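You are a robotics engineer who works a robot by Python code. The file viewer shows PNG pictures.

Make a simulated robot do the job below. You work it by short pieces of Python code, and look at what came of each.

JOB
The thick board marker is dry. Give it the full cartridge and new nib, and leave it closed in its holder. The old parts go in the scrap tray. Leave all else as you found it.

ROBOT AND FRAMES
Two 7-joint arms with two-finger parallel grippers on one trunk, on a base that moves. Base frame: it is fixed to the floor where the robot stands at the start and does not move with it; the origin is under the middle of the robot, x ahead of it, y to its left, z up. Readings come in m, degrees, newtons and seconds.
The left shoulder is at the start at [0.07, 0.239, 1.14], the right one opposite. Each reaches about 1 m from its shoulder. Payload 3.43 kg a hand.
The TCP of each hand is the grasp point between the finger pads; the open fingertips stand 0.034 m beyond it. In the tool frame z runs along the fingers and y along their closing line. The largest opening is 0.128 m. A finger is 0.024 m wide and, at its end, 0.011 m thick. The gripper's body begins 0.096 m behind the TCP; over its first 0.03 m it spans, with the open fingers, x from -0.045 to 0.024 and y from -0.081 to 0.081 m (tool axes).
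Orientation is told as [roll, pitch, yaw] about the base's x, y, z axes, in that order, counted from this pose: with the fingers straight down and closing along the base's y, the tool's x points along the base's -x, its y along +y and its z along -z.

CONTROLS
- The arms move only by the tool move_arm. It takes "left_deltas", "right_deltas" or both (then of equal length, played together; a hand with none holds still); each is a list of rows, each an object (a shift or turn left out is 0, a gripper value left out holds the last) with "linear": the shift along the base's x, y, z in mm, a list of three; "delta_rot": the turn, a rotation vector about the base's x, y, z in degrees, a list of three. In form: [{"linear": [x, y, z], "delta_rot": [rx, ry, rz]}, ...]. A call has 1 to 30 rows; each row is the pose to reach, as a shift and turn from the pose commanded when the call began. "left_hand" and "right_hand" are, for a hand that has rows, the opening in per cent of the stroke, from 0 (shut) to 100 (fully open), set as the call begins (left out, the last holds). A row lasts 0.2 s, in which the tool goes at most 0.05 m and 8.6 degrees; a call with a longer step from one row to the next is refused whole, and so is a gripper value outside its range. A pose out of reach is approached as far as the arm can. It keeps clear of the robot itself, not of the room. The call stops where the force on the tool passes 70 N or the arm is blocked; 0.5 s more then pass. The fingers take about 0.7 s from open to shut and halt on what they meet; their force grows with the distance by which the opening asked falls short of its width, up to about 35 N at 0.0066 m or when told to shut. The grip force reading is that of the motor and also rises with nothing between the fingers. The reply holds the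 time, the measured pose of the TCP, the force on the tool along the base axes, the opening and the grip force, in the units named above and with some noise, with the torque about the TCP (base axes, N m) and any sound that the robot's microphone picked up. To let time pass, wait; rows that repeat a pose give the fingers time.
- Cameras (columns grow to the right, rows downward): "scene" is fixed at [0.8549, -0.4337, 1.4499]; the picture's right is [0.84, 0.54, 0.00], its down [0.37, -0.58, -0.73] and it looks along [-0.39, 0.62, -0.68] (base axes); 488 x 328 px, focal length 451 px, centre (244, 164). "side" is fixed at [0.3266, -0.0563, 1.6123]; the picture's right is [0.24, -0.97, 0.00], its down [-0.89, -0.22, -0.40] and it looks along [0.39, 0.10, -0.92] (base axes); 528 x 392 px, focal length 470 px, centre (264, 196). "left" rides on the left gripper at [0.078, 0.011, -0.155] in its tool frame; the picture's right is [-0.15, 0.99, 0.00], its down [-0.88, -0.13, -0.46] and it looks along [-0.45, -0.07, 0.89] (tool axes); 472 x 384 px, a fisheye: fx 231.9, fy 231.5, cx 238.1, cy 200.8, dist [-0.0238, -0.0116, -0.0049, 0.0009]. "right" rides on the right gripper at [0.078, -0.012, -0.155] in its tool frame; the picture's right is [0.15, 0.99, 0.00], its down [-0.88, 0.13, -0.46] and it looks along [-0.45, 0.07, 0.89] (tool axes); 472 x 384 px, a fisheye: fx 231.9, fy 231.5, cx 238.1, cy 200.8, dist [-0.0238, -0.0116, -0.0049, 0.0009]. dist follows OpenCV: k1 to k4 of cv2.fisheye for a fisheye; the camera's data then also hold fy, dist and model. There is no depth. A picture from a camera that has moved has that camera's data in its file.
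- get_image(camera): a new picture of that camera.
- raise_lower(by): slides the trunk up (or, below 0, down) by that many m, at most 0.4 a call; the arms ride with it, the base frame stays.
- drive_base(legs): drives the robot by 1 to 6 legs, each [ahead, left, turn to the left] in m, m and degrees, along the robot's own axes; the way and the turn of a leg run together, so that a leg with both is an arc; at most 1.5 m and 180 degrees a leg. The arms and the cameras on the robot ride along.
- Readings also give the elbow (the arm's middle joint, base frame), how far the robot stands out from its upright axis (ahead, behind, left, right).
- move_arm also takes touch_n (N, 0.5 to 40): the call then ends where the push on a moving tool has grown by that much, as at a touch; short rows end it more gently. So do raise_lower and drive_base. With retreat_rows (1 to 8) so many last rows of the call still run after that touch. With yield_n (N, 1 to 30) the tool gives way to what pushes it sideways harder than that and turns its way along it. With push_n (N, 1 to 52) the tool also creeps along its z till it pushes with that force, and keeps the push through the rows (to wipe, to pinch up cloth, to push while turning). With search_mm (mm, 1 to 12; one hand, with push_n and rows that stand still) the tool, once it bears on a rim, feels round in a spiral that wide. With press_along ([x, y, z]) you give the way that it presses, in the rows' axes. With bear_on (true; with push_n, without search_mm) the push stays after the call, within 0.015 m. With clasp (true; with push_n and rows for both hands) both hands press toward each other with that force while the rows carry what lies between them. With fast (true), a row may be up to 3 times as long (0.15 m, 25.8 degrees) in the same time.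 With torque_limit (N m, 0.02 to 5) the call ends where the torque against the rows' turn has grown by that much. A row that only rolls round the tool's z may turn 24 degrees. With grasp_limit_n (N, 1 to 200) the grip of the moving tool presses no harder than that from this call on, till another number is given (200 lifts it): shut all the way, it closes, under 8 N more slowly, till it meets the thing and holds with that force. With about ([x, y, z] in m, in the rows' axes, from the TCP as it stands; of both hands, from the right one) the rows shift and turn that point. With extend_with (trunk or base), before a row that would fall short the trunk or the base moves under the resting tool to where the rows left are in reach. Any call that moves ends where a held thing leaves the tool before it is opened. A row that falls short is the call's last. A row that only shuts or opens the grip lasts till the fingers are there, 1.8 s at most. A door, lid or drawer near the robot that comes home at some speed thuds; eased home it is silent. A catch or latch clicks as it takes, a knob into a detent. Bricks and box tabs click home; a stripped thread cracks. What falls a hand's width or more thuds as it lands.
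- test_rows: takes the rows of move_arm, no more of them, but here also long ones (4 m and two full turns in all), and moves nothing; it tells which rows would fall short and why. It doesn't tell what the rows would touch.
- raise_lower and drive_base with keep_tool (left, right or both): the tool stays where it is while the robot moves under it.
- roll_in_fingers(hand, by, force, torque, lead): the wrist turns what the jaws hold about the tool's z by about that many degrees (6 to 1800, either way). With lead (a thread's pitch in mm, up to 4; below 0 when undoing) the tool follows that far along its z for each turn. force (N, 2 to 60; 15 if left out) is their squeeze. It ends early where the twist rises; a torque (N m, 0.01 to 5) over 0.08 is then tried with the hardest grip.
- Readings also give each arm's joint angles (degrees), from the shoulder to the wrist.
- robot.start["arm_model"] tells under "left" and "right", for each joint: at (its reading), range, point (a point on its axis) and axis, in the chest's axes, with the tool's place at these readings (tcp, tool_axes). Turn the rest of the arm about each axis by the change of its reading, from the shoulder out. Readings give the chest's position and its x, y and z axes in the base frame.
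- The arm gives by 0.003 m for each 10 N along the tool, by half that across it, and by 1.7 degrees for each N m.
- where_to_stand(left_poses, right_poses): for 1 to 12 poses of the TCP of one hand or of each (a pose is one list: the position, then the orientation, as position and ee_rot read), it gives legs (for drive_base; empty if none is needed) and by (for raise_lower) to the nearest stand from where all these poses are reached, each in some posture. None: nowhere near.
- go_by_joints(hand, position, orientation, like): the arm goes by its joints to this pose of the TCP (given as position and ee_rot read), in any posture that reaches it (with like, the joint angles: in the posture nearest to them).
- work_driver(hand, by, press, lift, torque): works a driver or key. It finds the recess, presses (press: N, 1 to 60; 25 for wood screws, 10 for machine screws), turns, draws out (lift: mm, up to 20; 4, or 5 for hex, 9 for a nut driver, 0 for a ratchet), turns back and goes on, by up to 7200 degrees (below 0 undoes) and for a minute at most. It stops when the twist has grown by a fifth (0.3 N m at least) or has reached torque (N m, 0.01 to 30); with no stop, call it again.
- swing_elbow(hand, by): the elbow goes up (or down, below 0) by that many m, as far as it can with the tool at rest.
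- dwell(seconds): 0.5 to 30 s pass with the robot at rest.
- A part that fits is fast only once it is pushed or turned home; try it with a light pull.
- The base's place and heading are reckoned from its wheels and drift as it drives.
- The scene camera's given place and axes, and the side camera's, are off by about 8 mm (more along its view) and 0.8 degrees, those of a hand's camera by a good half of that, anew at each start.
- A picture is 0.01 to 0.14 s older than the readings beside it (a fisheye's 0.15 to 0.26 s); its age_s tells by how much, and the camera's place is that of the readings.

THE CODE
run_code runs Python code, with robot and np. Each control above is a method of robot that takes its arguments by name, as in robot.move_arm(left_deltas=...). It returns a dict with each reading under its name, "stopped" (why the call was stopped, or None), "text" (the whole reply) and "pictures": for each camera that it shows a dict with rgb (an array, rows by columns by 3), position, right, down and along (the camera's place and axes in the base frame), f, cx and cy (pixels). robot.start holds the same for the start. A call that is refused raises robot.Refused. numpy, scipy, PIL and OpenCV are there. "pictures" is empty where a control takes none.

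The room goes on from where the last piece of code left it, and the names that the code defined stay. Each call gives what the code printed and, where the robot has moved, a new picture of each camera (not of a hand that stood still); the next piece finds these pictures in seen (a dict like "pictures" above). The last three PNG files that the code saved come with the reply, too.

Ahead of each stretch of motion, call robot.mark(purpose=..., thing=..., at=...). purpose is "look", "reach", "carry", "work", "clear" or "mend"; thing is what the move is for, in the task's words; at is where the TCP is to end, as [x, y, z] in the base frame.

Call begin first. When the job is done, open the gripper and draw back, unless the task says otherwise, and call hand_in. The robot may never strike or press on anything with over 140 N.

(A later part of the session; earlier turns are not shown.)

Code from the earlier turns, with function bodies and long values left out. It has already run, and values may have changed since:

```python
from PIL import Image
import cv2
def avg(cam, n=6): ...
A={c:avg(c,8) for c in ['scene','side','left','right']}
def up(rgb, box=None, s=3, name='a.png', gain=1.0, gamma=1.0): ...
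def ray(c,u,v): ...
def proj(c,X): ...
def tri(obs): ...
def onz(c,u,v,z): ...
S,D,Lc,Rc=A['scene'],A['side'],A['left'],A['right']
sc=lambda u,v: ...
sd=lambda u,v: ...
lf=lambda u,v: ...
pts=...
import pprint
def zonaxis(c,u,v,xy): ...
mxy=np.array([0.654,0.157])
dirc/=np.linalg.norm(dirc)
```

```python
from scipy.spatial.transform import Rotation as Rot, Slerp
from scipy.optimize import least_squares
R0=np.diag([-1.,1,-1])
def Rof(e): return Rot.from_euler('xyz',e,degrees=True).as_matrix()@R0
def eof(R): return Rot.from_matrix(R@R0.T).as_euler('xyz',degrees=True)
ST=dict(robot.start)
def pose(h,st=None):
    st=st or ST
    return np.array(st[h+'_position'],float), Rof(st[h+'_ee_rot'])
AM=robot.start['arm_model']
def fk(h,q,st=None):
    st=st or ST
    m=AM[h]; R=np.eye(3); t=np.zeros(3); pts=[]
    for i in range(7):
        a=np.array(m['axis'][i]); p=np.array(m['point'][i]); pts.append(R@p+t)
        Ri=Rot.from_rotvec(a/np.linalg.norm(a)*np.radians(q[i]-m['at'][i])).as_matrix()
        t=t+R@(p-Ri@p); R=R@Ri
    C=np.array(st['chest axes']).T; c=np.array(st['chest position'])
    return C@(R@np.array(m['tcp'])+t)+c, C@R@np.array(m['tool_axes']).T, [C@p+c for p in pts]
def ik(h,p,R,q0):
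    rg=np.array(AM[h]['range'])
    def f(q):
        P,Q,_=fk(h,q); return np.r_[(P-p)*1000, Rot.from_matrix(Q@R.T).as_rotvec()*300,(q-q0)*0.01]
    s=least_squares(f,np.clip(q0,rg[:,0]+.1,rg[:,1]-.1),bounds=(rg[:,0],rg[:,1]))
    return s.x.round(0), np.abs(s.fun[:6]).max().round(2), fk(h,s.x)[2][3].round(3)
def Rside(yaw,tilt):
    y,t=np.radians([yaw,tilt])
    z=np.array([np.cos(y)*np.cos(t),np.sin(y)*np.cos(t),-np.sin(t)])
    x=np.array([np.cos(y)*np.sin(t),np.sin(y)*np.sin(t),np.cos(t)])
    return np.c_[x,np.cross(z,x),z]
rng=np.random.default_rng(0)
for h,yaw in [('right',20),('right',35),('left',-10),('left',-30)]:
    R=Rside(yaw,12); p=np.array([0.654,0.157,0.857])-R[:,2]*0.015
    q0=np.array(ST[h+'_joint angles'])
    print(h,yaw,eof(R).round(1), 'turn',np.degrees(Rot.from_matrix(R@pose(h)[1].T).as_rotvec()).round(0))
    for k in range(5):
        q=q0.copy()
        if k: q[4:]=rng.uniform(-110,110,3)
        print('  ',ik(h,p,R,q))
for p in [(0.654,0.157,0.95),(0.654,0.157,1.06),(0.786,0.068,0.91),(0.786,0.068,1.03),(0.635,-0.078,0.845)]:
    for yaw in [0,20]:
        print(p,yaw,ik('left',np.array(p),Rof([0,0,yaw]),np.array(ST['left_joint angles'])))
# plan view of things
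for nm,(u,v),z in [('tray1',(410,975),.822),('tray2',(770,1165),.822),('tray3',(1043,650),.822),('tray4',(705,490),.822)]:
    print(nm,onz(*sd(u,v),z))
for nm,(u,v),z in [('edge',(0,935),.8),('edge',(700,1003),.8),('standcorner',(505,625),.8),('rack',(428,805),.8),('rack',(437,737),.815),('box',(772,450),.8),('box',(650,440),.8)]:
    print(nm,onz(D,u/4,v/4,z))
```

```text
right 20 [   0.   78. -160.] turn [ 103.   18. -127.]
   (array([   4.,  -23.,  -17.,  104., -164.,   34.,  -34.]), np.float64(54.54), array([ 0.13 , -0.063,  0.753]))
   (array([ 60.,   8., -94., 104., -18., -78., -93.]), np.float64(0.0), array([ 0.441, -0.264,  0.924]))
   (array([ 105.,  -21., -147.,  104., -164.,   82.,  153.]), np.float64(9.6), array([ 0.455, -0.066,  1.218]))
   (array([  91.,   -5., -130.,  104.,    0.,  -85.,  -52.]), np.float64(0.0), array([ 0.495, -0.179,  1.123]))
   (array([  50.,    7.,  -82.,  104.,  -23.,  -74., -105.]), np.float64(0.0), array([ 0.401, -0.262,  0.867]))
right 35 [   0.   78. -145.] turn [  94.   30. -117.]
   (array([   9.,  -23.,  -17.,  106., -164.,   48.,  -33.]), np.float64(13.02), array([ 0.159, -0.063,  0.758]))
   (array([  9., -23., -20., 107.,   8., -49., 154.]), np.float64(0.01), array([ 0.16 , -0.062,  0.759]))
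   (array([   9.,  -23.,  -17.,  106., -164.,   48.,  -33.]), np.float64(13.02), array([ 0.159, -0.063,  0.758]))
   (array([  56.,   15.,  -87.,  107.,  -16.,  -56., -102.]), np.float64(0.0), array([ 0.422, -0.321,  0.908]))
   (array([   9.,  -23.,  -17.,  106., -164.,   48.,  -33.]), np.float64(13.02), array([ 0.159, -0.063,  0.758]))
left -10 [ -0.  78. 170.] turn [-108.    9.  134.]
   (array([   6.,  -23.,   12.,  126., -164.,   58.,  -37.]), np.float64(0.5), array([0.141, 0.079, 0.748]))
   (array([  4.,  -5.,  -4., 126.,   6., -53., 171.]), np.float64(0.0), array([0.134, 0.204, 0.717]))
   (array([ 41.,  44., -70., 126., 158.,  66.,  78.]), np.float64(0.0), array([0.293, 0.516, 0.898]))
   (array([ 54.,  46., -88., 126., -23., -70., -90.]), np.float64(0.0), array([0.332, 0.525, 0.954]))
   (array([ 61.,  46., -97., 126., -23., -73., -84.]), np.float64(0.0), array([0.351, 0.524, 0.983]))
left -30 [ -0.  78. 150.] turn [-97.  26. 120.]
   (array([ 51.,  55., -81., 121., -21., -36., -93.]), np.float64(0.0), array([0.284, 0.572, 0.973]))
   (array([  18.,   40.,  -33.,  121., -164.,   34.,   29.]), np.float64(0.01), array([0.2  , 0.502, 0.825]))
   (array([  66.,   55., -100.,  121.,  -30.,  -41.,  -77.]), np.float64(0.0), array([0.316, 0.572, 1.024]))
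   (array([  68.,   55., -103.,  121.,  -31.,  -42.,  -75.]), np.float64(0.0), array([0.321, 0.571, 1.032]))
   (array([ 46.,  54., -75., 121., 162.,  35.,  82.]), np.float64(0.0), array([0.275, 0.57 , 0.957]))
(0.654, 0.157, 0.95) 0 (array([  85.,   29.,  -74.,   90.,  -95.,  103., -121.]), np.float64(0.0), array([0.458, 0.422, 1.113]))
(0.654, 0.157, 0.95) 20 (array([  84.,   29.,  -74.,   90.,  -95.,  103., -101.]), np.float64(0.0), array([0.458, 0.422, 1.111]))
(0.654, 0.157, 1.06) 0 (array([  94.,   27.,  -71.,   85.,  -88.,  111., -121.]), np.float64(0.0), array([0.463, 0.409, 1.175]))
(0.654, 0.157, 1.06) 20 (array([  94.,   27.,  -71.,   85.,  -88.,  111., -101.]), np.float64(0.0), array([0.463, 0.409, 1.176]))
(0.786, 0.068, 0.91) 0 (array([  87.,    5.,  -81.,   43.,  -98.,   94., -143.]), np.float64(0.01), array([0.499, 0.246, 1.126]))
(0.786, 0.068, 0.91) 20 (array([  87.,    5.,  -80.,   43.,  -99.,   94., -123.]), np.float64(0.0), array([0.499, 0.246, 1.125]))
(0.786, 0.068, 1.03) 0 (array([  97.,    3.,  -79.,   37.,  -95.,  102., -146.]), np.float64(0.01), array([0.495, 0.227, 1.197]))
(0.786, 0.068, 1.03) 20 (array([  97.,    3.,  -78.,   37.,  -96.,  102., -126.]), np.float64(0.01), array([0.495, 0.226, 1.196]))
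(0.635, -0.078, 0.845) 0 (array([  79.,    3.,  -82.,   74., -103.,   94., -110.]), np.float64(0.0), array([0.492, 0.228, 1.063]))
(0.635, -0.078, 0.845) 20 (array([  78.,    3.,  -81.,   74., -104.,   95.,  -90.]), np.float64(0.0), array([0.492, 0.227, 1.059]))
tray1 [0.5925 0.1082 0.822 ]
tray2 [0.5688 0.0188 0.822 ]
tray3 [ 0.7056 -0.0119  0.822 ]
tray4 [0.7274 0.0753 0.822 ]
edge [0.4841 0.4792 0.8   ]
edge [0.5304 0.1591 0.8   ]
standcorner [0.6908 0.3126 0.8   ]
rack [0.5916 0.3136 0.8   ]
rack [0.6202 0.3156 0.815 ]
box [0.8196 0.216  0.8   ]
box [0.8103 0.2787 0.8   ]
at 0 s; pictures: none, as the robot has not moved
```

```python
RS=Rside(12,10); M=np.array([0.654,0.157,0.858])
pre=M-RS[:,2]*0.085
q0=np.array(ST['right_joint angles'])
q1,err,el=ik('right',pre,RS,np.array([50,20,-80,115,-20,-80,-100.]))
print(pre,eof(RS),q1,err,el)
for s in np.linspace(0,1,11):
    p,R,pts_=fk('right',q0+(q1-q0)*s); print(round(s,1),p.round(3),R[:,2].round(2),pts_[5].round(3),pts_[3].round(3))
```

```text
[0.57212058 0.13959599 0.8727601 ] [   0.   80. -168.] [  47.    4.  -87.  112.  -31.  -92. -104.] 0.0 [ 0.387 -0.238  0.85 ]
0.0 [ 0.471 -0.214  1.075] [ 0. -0. -1.] [ 0.471 -0.214  1.311] [ 0.397 -0.516  1.176]
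0.1 [ 0.456 -0.106  1.046] [-0.14  0.33 -0.93] [ 0.489 -0.183  1.266] [ 0.417 -0.492  1.148]
0.2 [ 0.435 -0.008  1.044] [-0.28  0.61 -0.74] [ 0.501 -0.151  1.22 ] [ 0.434 -0.466  1.117]
0.3 [0.425 0.074 1.063] [-0.34  0.82 -0.46] [ 0.505 -0.119  1.173] [ 0.445 -0.44   1.083]
0.4 [0.433 0.136 1.09 ] [-0.29  0.95 -0.15] [ 0.501 -0.087  1.126] [ 0.452 -0.413  1.048]
0.5 [0.462 0.177 1.109] [-0.12  0.99  0.12] [ 0.49  -0.055  1.08 ] [ 0.453 -0.385  1.012]
0.6 [0.505 0.199 1.107] [0.14 0.95 0.29] [ 0.472 -0.024  1.038] [ 0.45  -0.356  0.976]
0.7 [0.55  0.204 1.078] [0.43 0.84 0.34] [0.448 0.007 0.998] [ 0.441 -0.326  0.941]
0.8 [0.583 0.195 1.022] [0.7  0.67 0.25] [0.418 0.037 0.964] [ 0.427 -0.297  0.908]
0.9 [0.593 0.173 0.948] [0.89 0.45 0.06] [0.383 0.066 0.934] [ 0.408 -0.267  0.876]
1.0 [0.571 0.141 0.869] [ 0.96  0.2  -0.17] [0.343 0.093 0.91 ] [ 0.385 -0.237  0.848]
at 0 s; pictures: none, as the robot has not moved
```

```python
via=np.array([0.52,0.0,0.915]); RV=Rside(22,14)
q1,err,el=ik('right',via,RV,np.array([50,30,-80,120,-25,-70,-100.]))
print(eof(RV),q1,err,el)
for s in np.linspace(0,1,11):
    p,R,pts_=fk('right',q0+(q1-q0)*s)
    tips=[p+R@np.array([0,sg*0.075,0.034]) for sg in (1,-1)]; cam=p+R@np.array([0.1,0,-0.155])
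    print(round(s,1),p.round(3),[t.round(2) for t in tips],cam.round(2),pts_[5].round(2),pts_[3].round(2))
```

```text
[   0.   76. -158.] [  49.   27.  -84.  141.  -19.  -89. -109.] 0.0 [ 0.371 -0.406  0.882]
0.0 [ 0.471 -0.214  1.075] [array([ 0.47, -0.14,  1.04]), array([ 0.47, -0.29,  1.04])] [ 0.37 -0.21  1.23] [ 0.47 -0.21  1.31] [ 0.4  -0.52  1.18]
0.1 [ 0.44  -0.122  1.045] [array([ 0.43, -0.04,  1.04]), array([ 0.44, -0.18,  0.99])] [ 0.36 -0.18  1.2 ] [ 0.47 -0.2   1.27] [ 0.41 -0.51  1.15]
0.2 [ 0.403 -0.04   1.044] [array([0.39, 0.04, 1.06]), array([ 0.39, -0.08,  0.97])] [ 0.35 -0.15  1.19] [ 0.47 -0.18  1.22] [ 0.41 -0.49  1.12]
0.3 [0.376 0.025 1.067] [array([0.38, 0.09, 1.11]), array([0.35, 0.01, 0.99])] [ 0.34 -0.12  1.18] [ 0.47 -0.16  1.18] [ 0.42 -0.48  1.09]
0.4 [0.369 0.071 1.101] [array([0.39, 0.13, 1.16]), array([0.33, 0.08, 1.03])] [ 0.34 -0.1   1.18] [ 0.45 -0.15  1.14] [ 0.42 -0.47  1.06]
0.5 [0.388 0.097 1.13 ] [array([0.43, 0.13, 1.19]), array([0.33, 0.13, 1.07])] [ 0.34 -0.08  1.17] [ 0.44 -0.13  1.1 ] [ 0.42 -0.46  1.03]
0.6 [0.426 0.105 1.138] [array([0.48, 0.12, 1.19]), array([0.37, 0.15, 1.1 ])] [ 0.36 -0.06  1.17] [ 0.42 -0.12  1.07] [ 0.42 -0.45  1.  ]
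0.7 [0.472 0.098 1.118] [array([0.54, 0.09, 1.16]), array([0.42, 0.16, 1.1 ])] [ 0.37 -0.05  1.15] [ 0.39 -0.11  1.04] [ 0.41 -0.44  0.97]
0.8 [0.511 0.078 1.068] [array([0.59, 0.05, 1.09]), array([0.48, 0.15, 1.06])] [ 0.39 -0.05  1.13] [ 0.37 -0.1   1.01] [ 0.4  -0.43  0.94]
0.9 [0.529 0.045 0.995] [array([0.6, 0. , 1. ]), array([0.51, 0.13, 0.99])] [ 0.4  -0.04  1.09] [ 0.34 -0.09  0.99] [ 0.39 -0.42  0.91]
1.0 [0.518 0.001 0.913] [array([ 0.58, -0.06,  0.9 ]), array([0.52, 0.08, 0.91])] [ 0.4  -0.05  1.05] [ 0.31 -0.09  0.97] [ 0.37 -0.4   0.88]
at 0 s; pictures: none, as the robot has not moved
```

```python
LOG=[]
def upd(r,show=True):
    for k,v in r.items():
        if k!='pictures': ST[k]=v
    if show: print(r['text'])
    return r
def brief(r,hands=('left','right')):
    upd(r,False)
    print('t',r['time_s'],'stopped:',r['stopped'])
    for h in hands:
        print(' ',h,r[h+'_position'],r[h+'_ee_rot'],'F',r[h+'_contact_force'],'M',r[h+'_moment'],'gap',r[h+'_finger_gap'],'grip',r[h+'_gripper_force'])
    for ln in r['text'].split('\n'):
        if not any(ln.startswith(k) for k in robot.start.keys()): print('  >',ln)
    return r
def snap(tag,cams=('scene','side','left','right'),n=5):
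    d={c:avg(c,n) for c in cams}
    d['st']=dict(ST); d['st'].pop('pictures',None); SN[tag]=d; return d
SN={'start':dict(A,st=dict(robot.start))}
via=np.array([0.52,-0.015,0.915])
robot.mark(purpose='reach',thing='board marker barrel',at=[0.64,0.154,0.86])
r=robot.go_by_joints(hand='right',position=via.tolist(),orientation=eof(RV).tolist(),like=[49,28,-84,141,-19,-87,-109])
upd(r)
d=snap('via')
up(d['right']['rgb'],None,3,'a.png',gamma=0.8)
```

```text
time_s: 6.8
left_position: [0.5587, 0.2273, 1.0619]
left_ee_rot: [0.0, 0.1, 0.0]
left_contact_force: [-0.4, 0.6, 0.3]
left_moment: [-0.01, 0.05, -0.04]
left_finger_gap: 0.1279
left_gripper_force: 0.2
left_joint angles: [91.8, 41.4, -66.4, 107.6, -80.7, 113.1, -111.6]
left_elbow: [0.4124, 0.5001, 1.1624]
right_position: [0.5208, -0.0143, 0.9143]
right_ee_rot: [-0.8, 75.9, -158.6]
right_contact_force: [0.0, -0.5, 0.5]
right_moment: [0.01, 0.02, 0.05]
right_finger_gap: 0.1281
right_gripper_force: 0.0
right_joint angles: [65.0, 29.1, -101.4, 142.7, -18.1, -93.4, -92.8]
right_elbow: [0.4217, -0.4192, 0.9717]
trunk travel left (down, up): [-0.62, 0.32]
robot x, y, heading: [-0.0014, 0.0019, 0.1]
stands out: [0.611, 0.299, 0.582, 0.495]
chest position: [0.0049, 0.0012, 1.1396]
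chest axes: [[1.0, 0.0, -0.0039], [0.0, 1.0, -0.0005], [0.0039, 0.0005, 1.0]]
at 7 s; pictures: scene, right, side, a.png
```

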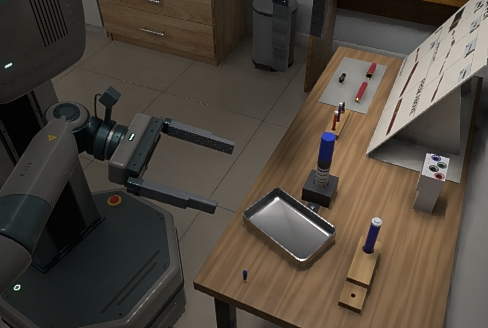

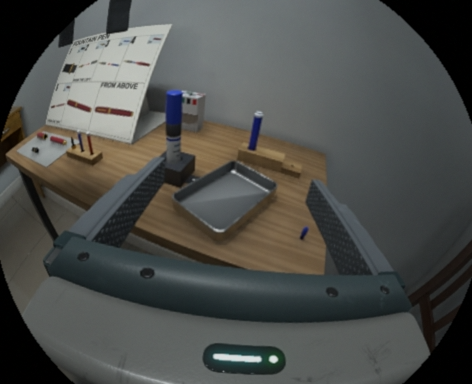

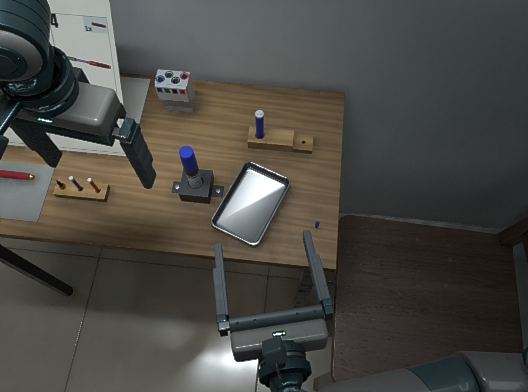

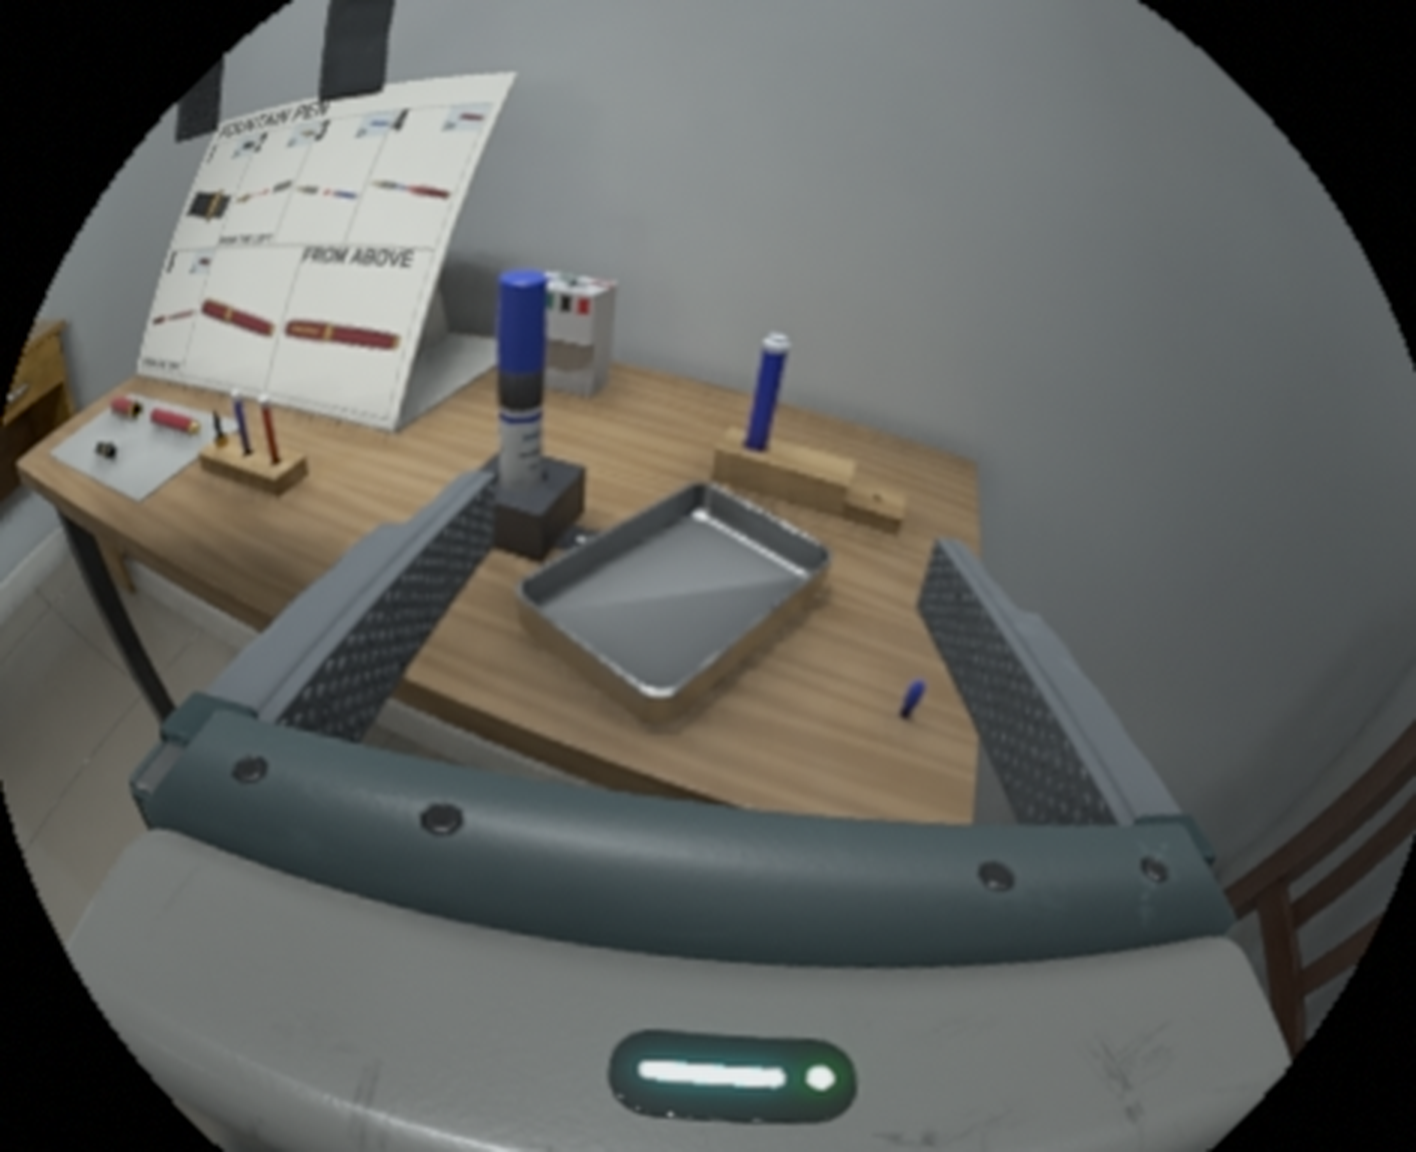

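```python
def tiles(items,name='a.png',gamma=0.8):
    ims=[up(c['rgb'],box,s,None,gamma=gamma) for c,box,s in items]
    W=sum(i.width for i in ims); H=max(i.height for i in ims)
    o=Image.new('RGB',(W,H)); x=0
    for i in ims: o.paste(i,(x,0)); x+=i.width
    o.save(name)
up(d['right']['rgb'],(150,80,330,250),8,'a.png',gamma=0.8)
up(d['side']['rgb'],(200,210,350,340),8,'b.png',gamma=0.7)
up(d['scene']['rgb'],(130,100,260,230),8,'c.png',gamma=0.7)
```

```text
at 7 s; pictures: a.png, b.png, c.png
```

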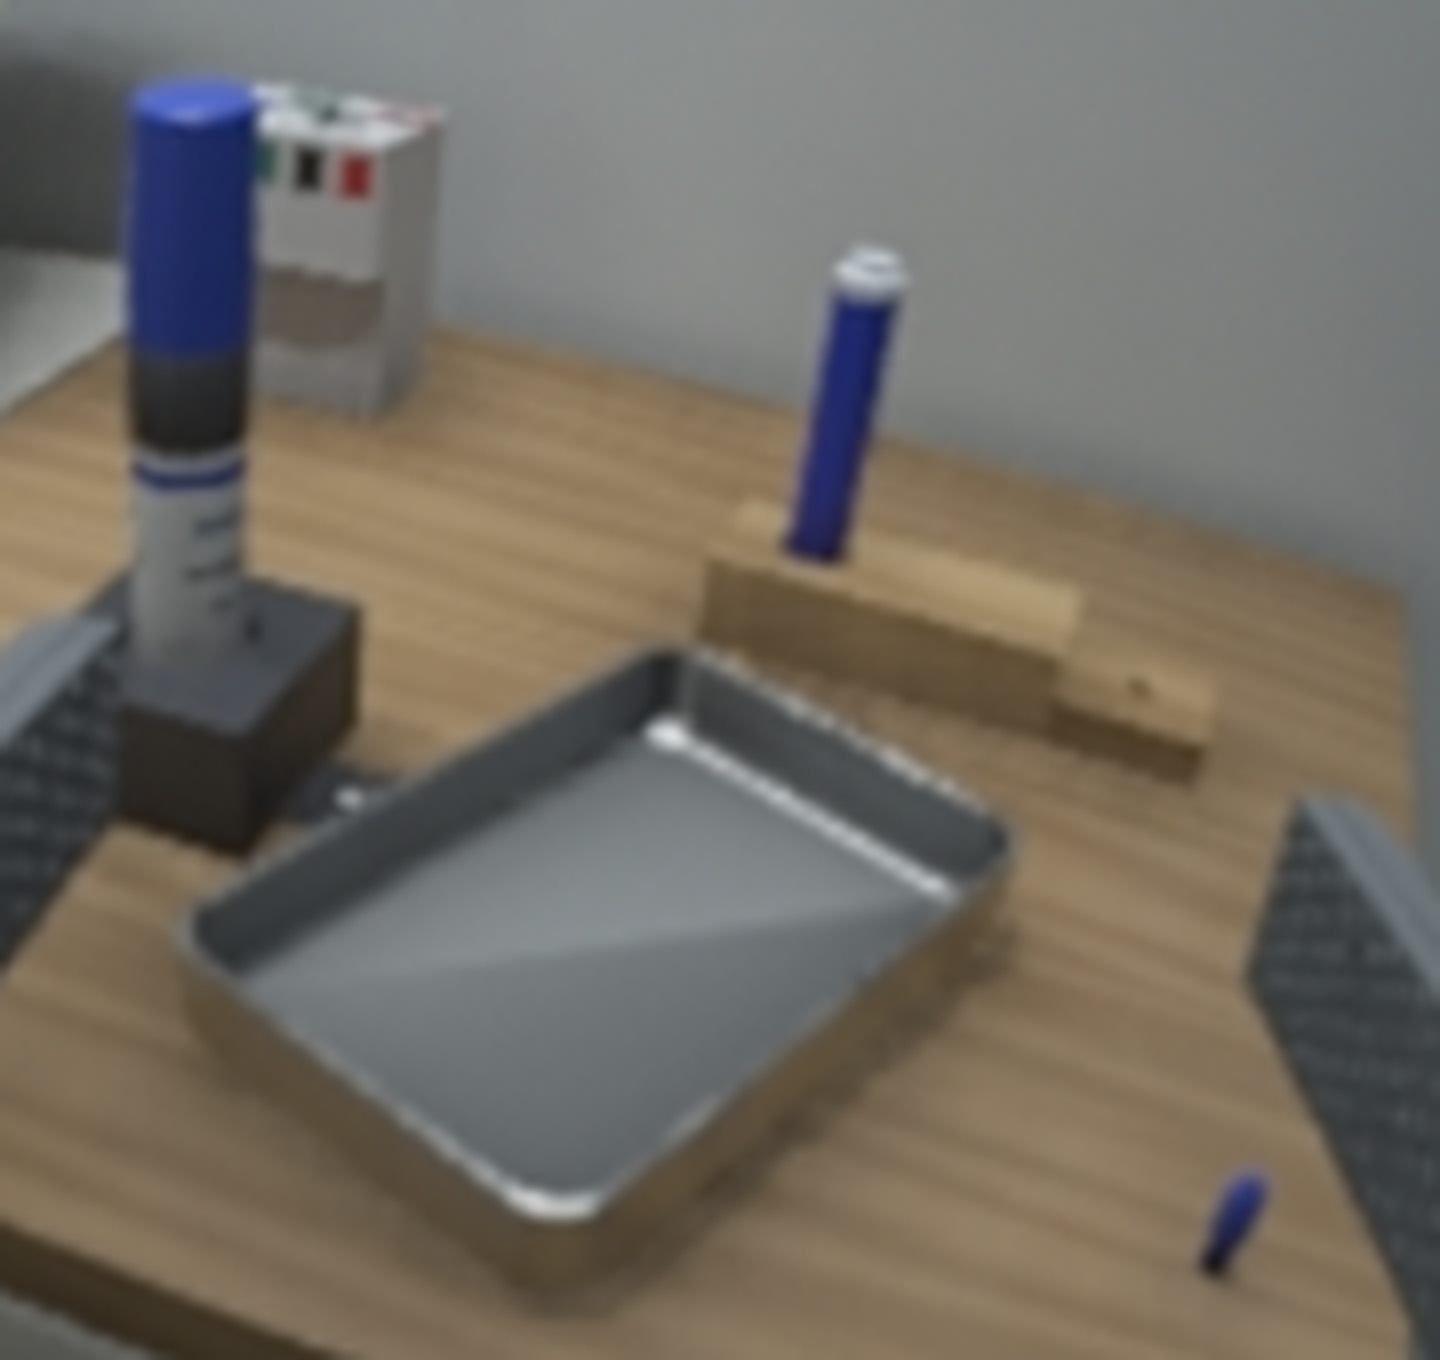

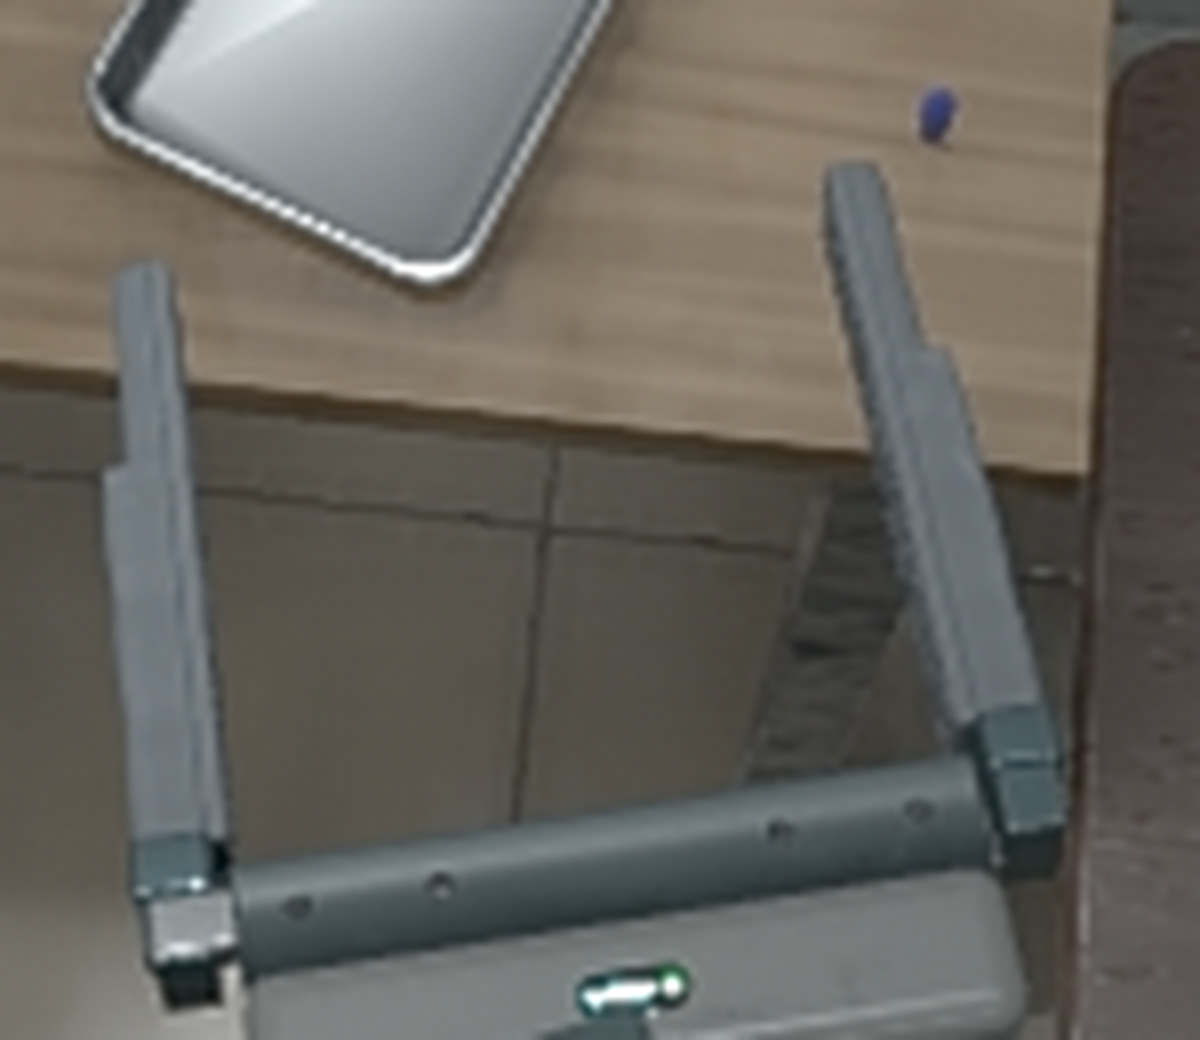

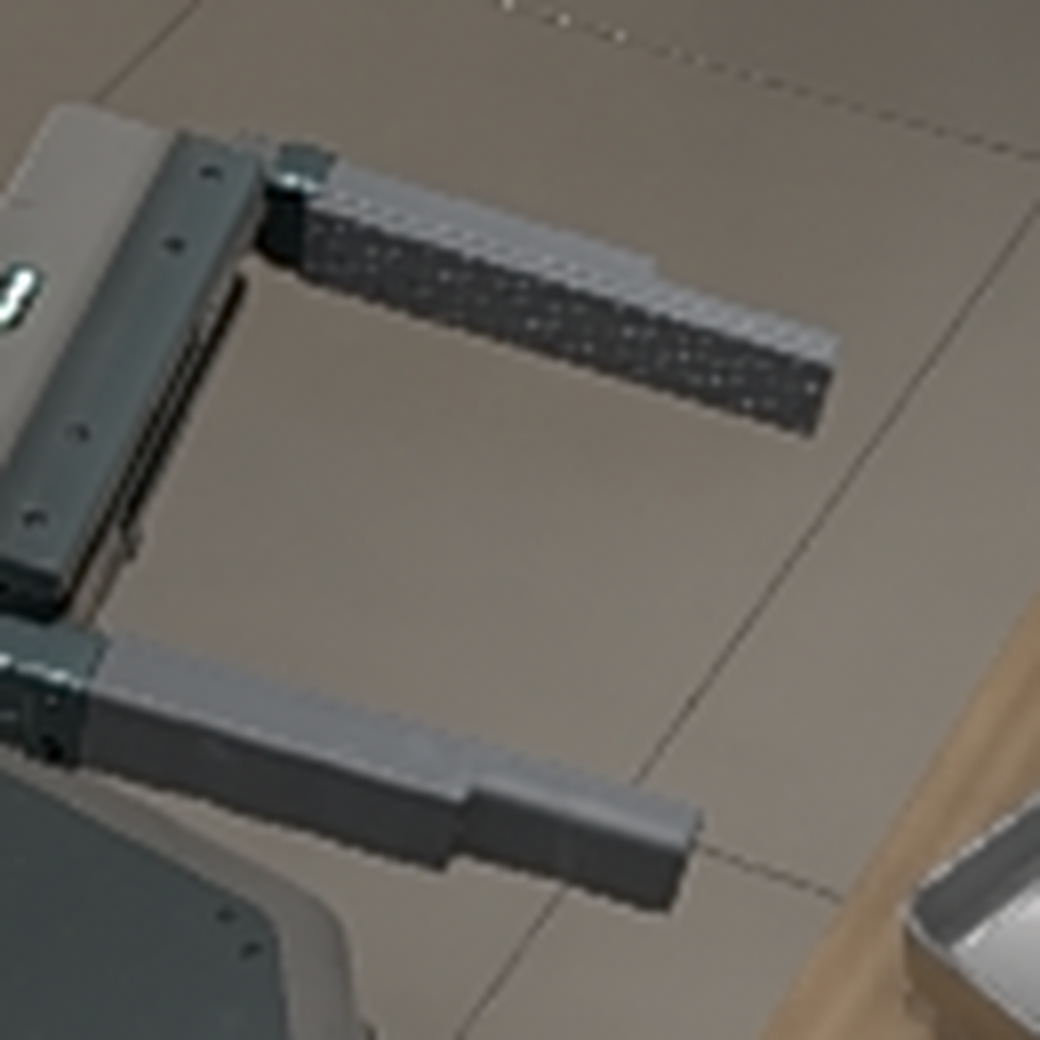

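```python
OBS=[]  # (tag, cam, name, u, v, sigma)
def add(tag,cam,org,s,dct,sig=0.5):
    global OBS
    for k,(u,v) in dct.items():
        OBS=[o for o in OBS if o[:3]!=(tag,cam,k)]
        OBS.append((tag,cam,k,org[0]+u/s,org[1]+v/s,sig))
# tool points: 'R:f+-' = right hand, finger tip inner corner, x sign, y sign ; 'R:s1' screws
add('start','scene',(230,120),7,dict(captop=(691,117),carttop=(1029,703),nibhole=(861,1227),nibtop=(105,1062),nibbot=(105,1112),screwR=(578,607),hNR=(509,478),hNL=(577,347),hFL=(764,402),hFR=(704,538),hbNR=(503,553),cartbase=(968,908)))
add('start','side',(160,100),8,dict(captop=(210,415),carttop=(797,102),nibhole=(1148,336),nibtop=(1261,983),screwR=(465,724),screwL=(138,692),hNR=(385,778),hNL=(148,752),hFR=(419,563),hbNR=(399,827),cartbase=(799,283)))
add('start','left',(90,150),8,dict(captop=(899,631),carttop=(701,984),nibhole=(513,827),nibtop=(151,395),nibbot=(181,364),screwR=(829,350),screwL=(1124,271),hNR=(826,294),hNL=(1058,233),hFL=(1106,432),hbNR=(843,245)))
add('start','left',(90,150),8,{'L:f+-':(622,260),'L:f--':(673,437)})
add('start','right',(260,170),7,dict(captop=(941,684),nibhole=(222,710),nibtop=(190,333),nibbot=(181,298),hNL=(864,408)))
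add('via','right',(150,80),8,dict(captop=(196,101),carttop=(873,259),nibhole=(1139,685),nibtop=(1251,1191),nibbot=(1213,1266),screwR=(350,797),hNR=(250,738),hFR=(360,609),hbNR=(246,857),cartbase=(816,549)))
add('via','right',(150,80),8,{'R:f++':(1298,797),'R:f-+':(1246,975)})
add('via','scene',(130,100),8,{'R:f+-':(835,369),'R:f--':(814,437),'R:f++':(705,810),'R:s1':(211,173),'R:s2':(174,245),'R:s3':(79,433),'R:s4':(35,518)})
add('via','side',(200,210),8,{'R:f+-':(168,260),'R:f++':(830,167),'R:s1':(299,906),'R:s2':(441,884),'R:s3':(779,831),'R:s4':(919,809)})
add('via','right',(0,0),3,{'R:s1':(251,769),'R:s2':(442,819),'R:s3':(996,877),'R:s4':(1154,871)})
CAL={c:np.zeros(6) for c in ['scene','side','left','right']}
def corr(c,x):
    Rm=np.c_[c['right'],c['down'],c['along']]; U,_,V=np.linalg.svd(Rm); Rm=U@V
    R2=Rm@Rot.from_rotvec(x[3:]).as_matrix(); o=dict(c)
    o['position']=np.array(c['position'])+Rm@x[:3]; o['right'],o['down'],o['along']=R2.T; return o
def cam(tag,c): return corr(SN[tag][c],CAL[c])
PT={}
def bundle(show=True):
    names=sorted({o[2] for o in OBS if ':' not in o[2]}); tn=sorted({o[2][2:] for o in OBS if ':' in o[2] and o[2][2]!='f'})
    for n in names:
        if n not in PT: PT[n]=tri([(cam(o[0],o[1]),o[3],o[4]) for o in OBS if o[2]==n])[0]
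    for n in tn:
        if n not in PT: PT[n]=np.array([0.02,0,-0.1])
    cs=list(CAL); al=names+tn
    x0=np.r_[np.concatenate([CAL[c] for c in cs]),np.concatenate([PT[n] for n in al])]
    def f(x):
        C={c:x[6*i:6*i+6] for i,c in enumerate(cs)}; Pp={n:x[24+3*i:27+3*i] for i,n in enumerate(al)}
        cache={}; res=[]
        for tag,c,n,u,v,sg in OBS:
            if (tag,c) not in cache: cache[tag,c]=corr(SN[tag][c],C[c])
            if ':' in n:
                h={'L':'left','R':'right'}[n[0]]; st=SN[tag]['st']
                if (tag,h,0) not in cache: cache[tag,h,0]=pose(h,st)
                p,R=cache[tag,h,0]
                if n[2]=='f': q=np.array([0.012*(1 if n[3]=='+' else -1),st[h+'_finger_gap']/2*(1 if n[4]=='+' else -1),0.034])
                else: q=Pp[n[2:]]
                X=p+R@q
            else: X=Pp[n]
            res+=list((proj(cache[tag,c],X)-[u,v])/sg)
        for c in cs:
            k=1 if c in('scene','side') else .55
            res+=list(C[c][:3]/(np.array([.005,.005,.008])*k))+list(C[c][3:]/np.radians(0.5*k))
        return np.array(res)
    s=least_squares(f,x0,x_scale=0.003,loss='soft_l1',f_scale=1.5)
    cov=np.linalg.pinv(s.jac.T@s.jac); sdv=np.sqrt(np.diag(cov))
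    for i,c in enumerate(cs):
        CAL[c]=s.x[6*i:6*i+6]
        if show: print(c,(CAL[c][:3]*1000).round(1),np.degrees(CAL[c][3:]).round(2))
    for i,n in enumerate(al):
        PT[n]=s.x[24+3*i:27+3*i]
        if show: print(n,PT[n].round(4),(sdv[24+3*i:27+3*i]*1000).round(1))
    e=s.fun[:2*len(OBS)].reshape(-1,2)
    print('rms',np.sqrt((e**2).mean()).round(2),[(o[:3],(k*o[5]).round(1)) for o,k in zip(OBS,e) if np.linalg.norm(k)>2])
bundle()
```

```text
scene [ 6.4 -1.4  6.5] [-1.37  0.03  0.23]
side [ 2.   1.4 -1.2] [-0.08  0.09  0.45]
left [ 1.6 -0.3 -0.1] [ 0.06 -0.02  0.19]
right [0.2 0.1 6.8] [-0.2  -0.22 -0.2 ]
captop [0.6635 0.1562 0.9298] [0.8 0.9 0.9]
cartbase [0.7967 0.0643 0.8038] [1.3 1.  1.4]
carttop [0.7958 0.0639 0.8835] [1.2 0.9 1. ]
hFL [0.6877 0.1875 0.8125] [1.1 1.3 1.7]
hFR [0.6947 0.1331 0.8115] [1.1 1.1 1.4]
hNL [0.6342 0.1826 0.8091] [1.  1.4 1.8]
hNR [0.6407 0.1253 0.8109] [0.9 1.  1.2]
hbNR [0.6408 0.1256 0.7804] [0.9 1.  1.4]
nibbot [ 0.6413 -0.0831  0.7799] [0.8 0.5 1.2]
nibhole [ 0.8073 -0.0231  0.7933] [1.3 0.7 1.2]
nibtop [ 0.6413 -0.0829  0.8009] [0.8 0.5 1.1]
screwL [0.6577 0.1961 0.7844] [1.9 1.4 4.2]
screwR [0.6682 0.1167 0.7832] [1.  1.  1.4]
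s1 [ 0.0233 -0.0548 -0.1046] [0.9 0.9 0.9]
s2 [ 0.0233 -0.0309 -0.1048] [1.  0.7 0.9]
s3 [ 0.0228  0.0275 -0.105 ] [0.8 0.6 0.8]
s4 [ 0.0227  0.0517 -0.1052] [0.7 0.7 0.8]
rms 0.58 [(('start', 'left', 'hNL'), array([-1.1, -0.2])), (('start', 'right', 'captop'), array([-1.1,  0.2])), (('via', 'right', 'R:f++'), array([ 0.1, -1.1])), (('via', 'side', 'R:f+-'), array([ 1. , -0.2]))]
at 7 s; pictures: none, as the robot has not moved
```

```python
from scipy.interpolate import PchipInterpolator
def rows(h,wps,step=0.03,rstep=6.0,n=None):
    """smooth rows through way points [(p,R or None),...] from the measured pose"""
    p0,Rr=pose(h); Ps=[p0]; Rs=[Rr]
    for p,R in wps: Ps.append(np.array(p,float)); Rs.append(Rs[-1] if R is None else R)
    V=np.array([np.degrees(Rot.from_matrix(R@Rr.T).as_rotvec()) for R in Rs]); Ps=np.array(Ps)
    seg=[max(np.linalg.norm(Ps[i+1]-Ps[i])/step,np.degrees(Rot.from_matrix(Rs[i+1]@Rs[i].T).magnitude())/rstep,0.05) for i in range(len(wps))]
    T=np.r_[0,np.cumsum(seg)]
    n=n or int(min(30,max(2,np.ceil(T[-1]*1.25)+1)))
    u=np.arange(1,n+1)/n; s=(0.5*u+0.5*(3*u**2-2*u**3))*T[-1]
    X=PchipInterpolator(T,np.c_[(Ps-p0)*1000,V])(s)
    return [dict(linear=x[:3].round(2).tolist(),delta_rot=x[3:].round(3).tolist()) for x in X]
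def go(h,wps,gap=None,step=0.03,n=None,**kw):
    a={h+'_deltas':rows(h,wps,step,n=n)}
    if gap is not None: a[h+'_hand']=float(np.clip(gap/0.128*100,0,100))
    return brief(robot.move_arm(**a,**kw))
M=np.array([0.6635,0.156,0.845])
pre=M-RS[:,2]*0.078
print(pre)
r=go('right',[(pre,RS)],gap=0.05)
d=snap('pre')
up(d['right']['rgb'],(100,20,400,280),5,'a.png',gamma=0.8)
```

```text
[0.58836359 0.14002926 0.85854456]
t 9.1 stopped: None
  left [0.5604, 0.2273, 1.063] [0.0, 0.1, 0.0] F [0.4, -0.8, -0.4] M [-0.01, 0.03, 0.01] gap 0.1279 grip 0.1
  right [0.5862, 0.1389, 0.8583] [1.7, 80.2, -166.7] F [-0.1, -0.2, -0.1] M [-0.02, -0.02, 0.02] gap 0.05 grip 0.1
  > right joints allow a turn about the tool's z of: [170.0, -140.0]
at 9 s; pictures: scene, right, side, a.png
```

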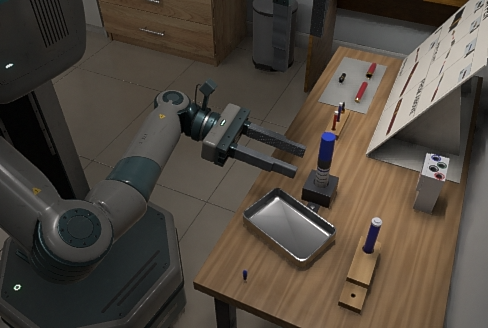

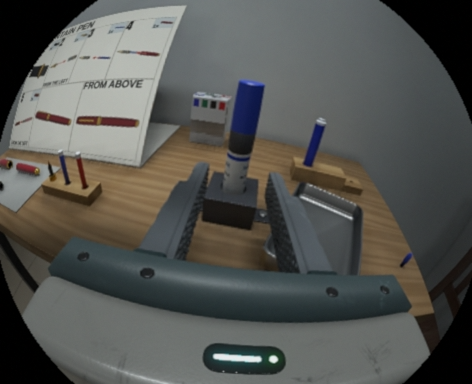

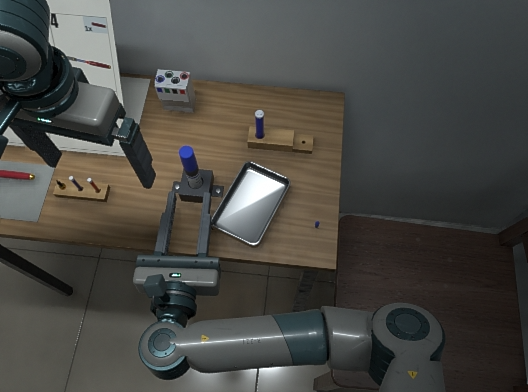

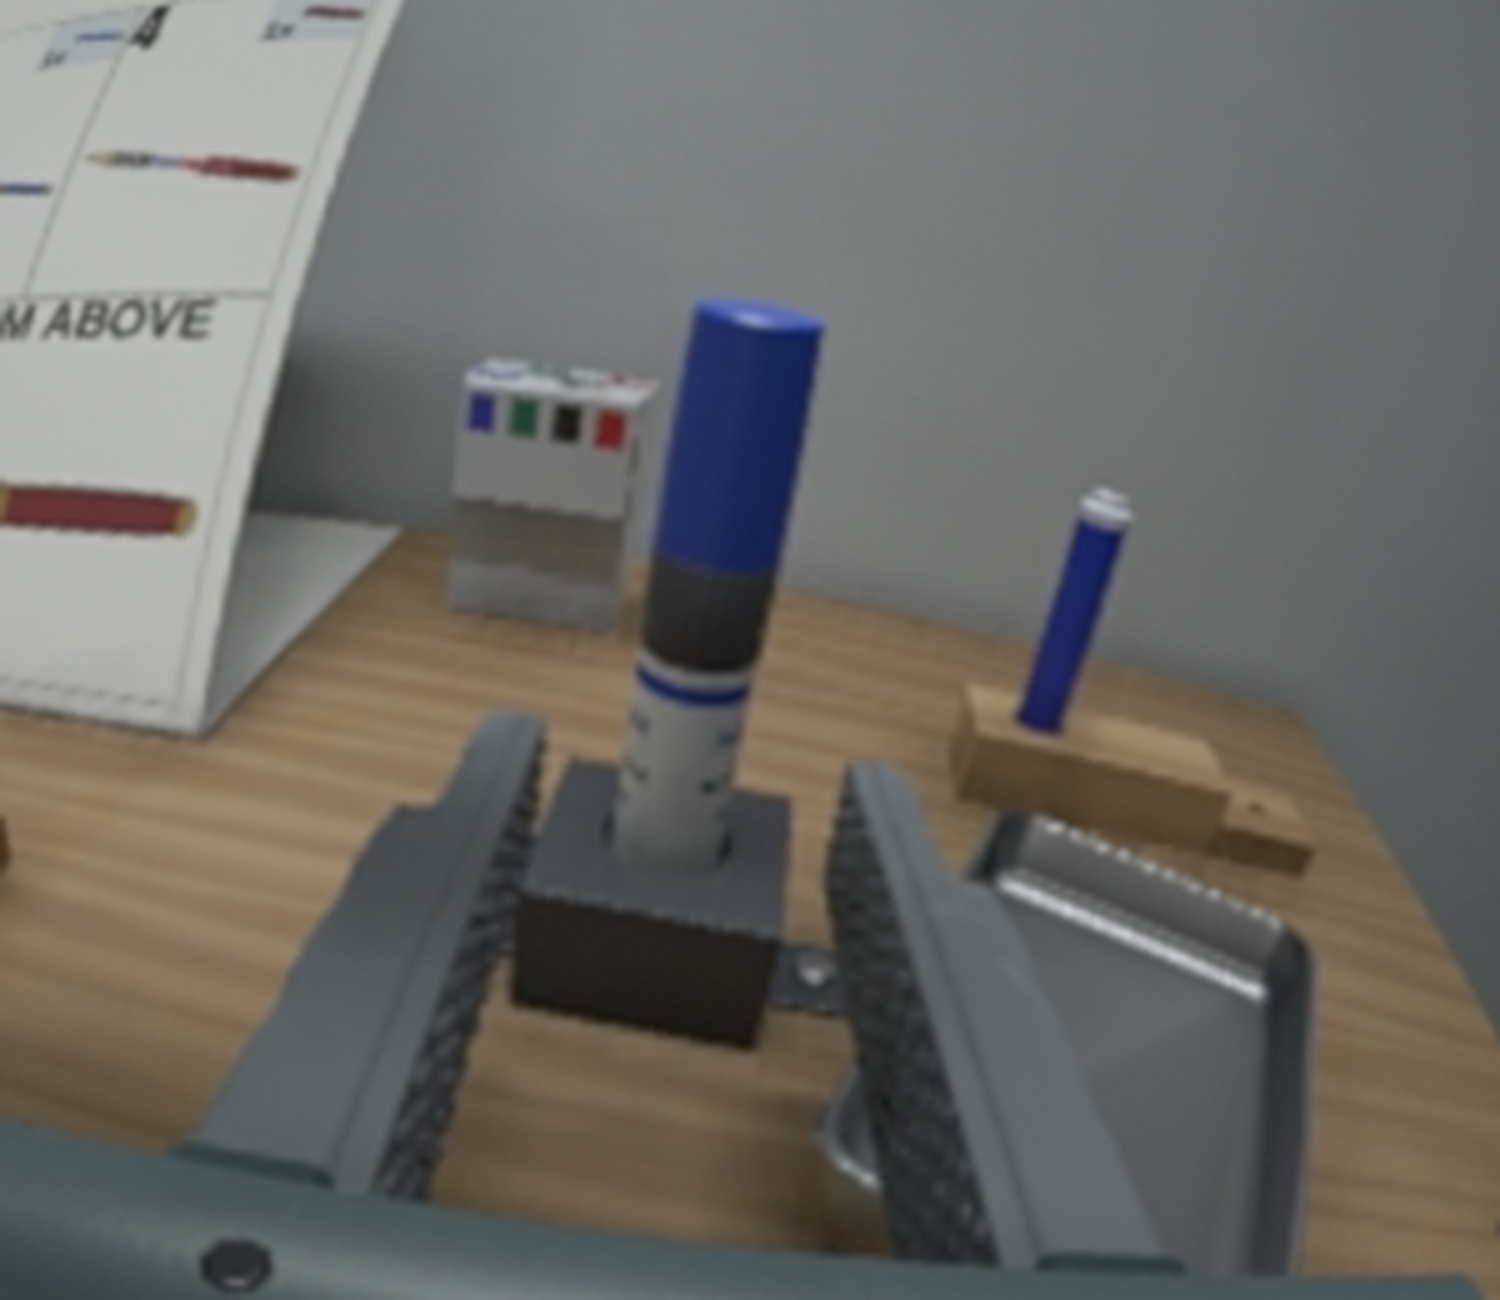

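```python
for i in range(3):
    g=robot.get_image(camera='right'); print(g['text'][:300], g['pictures']['right']['position'])
add('pre','right',(100,20),5,dict(captop=(760,316),carttop=(1109,495),nibhole=(1258,806),screwR=(813,969),hNR=(782,930),hNL=(521,892),hFL=(572,760),hFR=(791,798),hbNR=(755,1050),cartbase=(1042,721)))
add('pre','right',(100,20),5,{'R:f++':(850,763),'R:f-+':(826,880),'R:f+-':(545,718)},0.8)
def mark(c,box,s,pts,name=None,gamma=0.8):
    from PIL import ImageDraw
    im=up(c['rgb'],box,s,None,gamma=gamma); dr=ImageDraw.Draw(im)
    for X in pts:
        u,v=(proj(c,X)-box[:2])*s; dr.ellipse([u-2,v-2,u+2,v+2],fill=(255,0,0))
    if name: im.save(name)
    return im
def fingers(h,st=None):
    st=st or ST; p,R=pose(h,st); g=st[h+'_finger_gap']/2
    return [p+R@np.array([a*.012,b*g,.034]) for a in(1,-1) for b in (1,-1)]
bundle()
p,R=pose('right'); sp=[p+R@PT[k] for k in('s1','s2','s3','s4')]
allp=[v for k,v in PT.items() if k not in('s1','s2','s3','s4')]
mark(cam('pre','side'),(100,120,250,300),7,fingers('right')+fingers('left')+sp+allp,'a.png')
mark(cam('pre','scene'),(195,100,355,220),8,fingers('right')+sp+allp,'b.png')
mark(cam('pre','right'),(380,235,430,285),16,allp,'c.png')
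```

```text
taken [0.4468 0.1226 0.9607]
taken [0.4468 0.1226 0.9607]
taken [0.4468 0.1226 0.9607]
scene [ 6.7 -0.8  6.4] [-1.31  0.01  0.26]
side [ 2.1  2.3 -0.5] [-0.01  0.1   0.54]
left [ 1.5 -0.5  0.8] [-0.04 -0.06  0.27]
right [ 0.3 -0.2  6.7] [-0.19 -0.21 -0.04]
captop [0.6638 0.1558 0.9297] [0.7 0.5 0.6]
cartbase [0.7965 0.0634 0.8049] [1.  0.7 0.9]
carttop [0.7959 0.0636 0.884 ] [0.9 0.6 0.7]
hFL [0.688  0.1866 0.8127] [1.  0.7 1. ]
hFR [0.6949 0.1326 0.8126] [0.9 0.6 0.8]
hNL [0.6343 0.1805 0.8113] [0.9 0.8 1. ]
hNR [0.6412 0.1255 0.8122] [0.9 0.5 1. ]
hbNR [0.6409 0.1254 0.7805] [0.8 0.5 1. ]
nibbot [ 0.6412 -0.083   0.78  ] [0.7 0.5 1. ]
nibhole [ 0.8073 -0.0234  0.7935] [0.9 0.6 0.9]
nibtop [ 0.6412 -0.0829  0.801 ] [0.7 0.5 1. ]
screwL [0.6581 0.1957 0.785 ] [1.9 1.  4.1]
screwR [0.6685 0.1168 0.784 ] [0.8 0.5 0.9]
s1 [ 0.0238 -0.0548 -0.1046] [0.9 0.8 0.8]
s2 [ 0.0236 -0.0309 -0.1048] [0.9 0.6 0.8]
s3 [ 0.023   0.0275 -0.105 ] [0.7 0.6 0.7]
s4 [ 0.0228  0.0516 -0.1053] [0.7 0.6 0.7]
rms 0.74 [(('start', 'left', 'hNL'), array([-2.1,  0.1])), (('start', 'right', 'captop'), array([-1.2,  0. ])), (('via', 'scene', 'R:f--'), array([-0.7,  0.8])), (('pre', 'right', 'hNR'), array([0.3, 1.4])), (('pre', 'right', 'R:f+-'), array([ 2.2, -0.4]))]
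at 9 s; pictures: a.png, b.png, c.png
```

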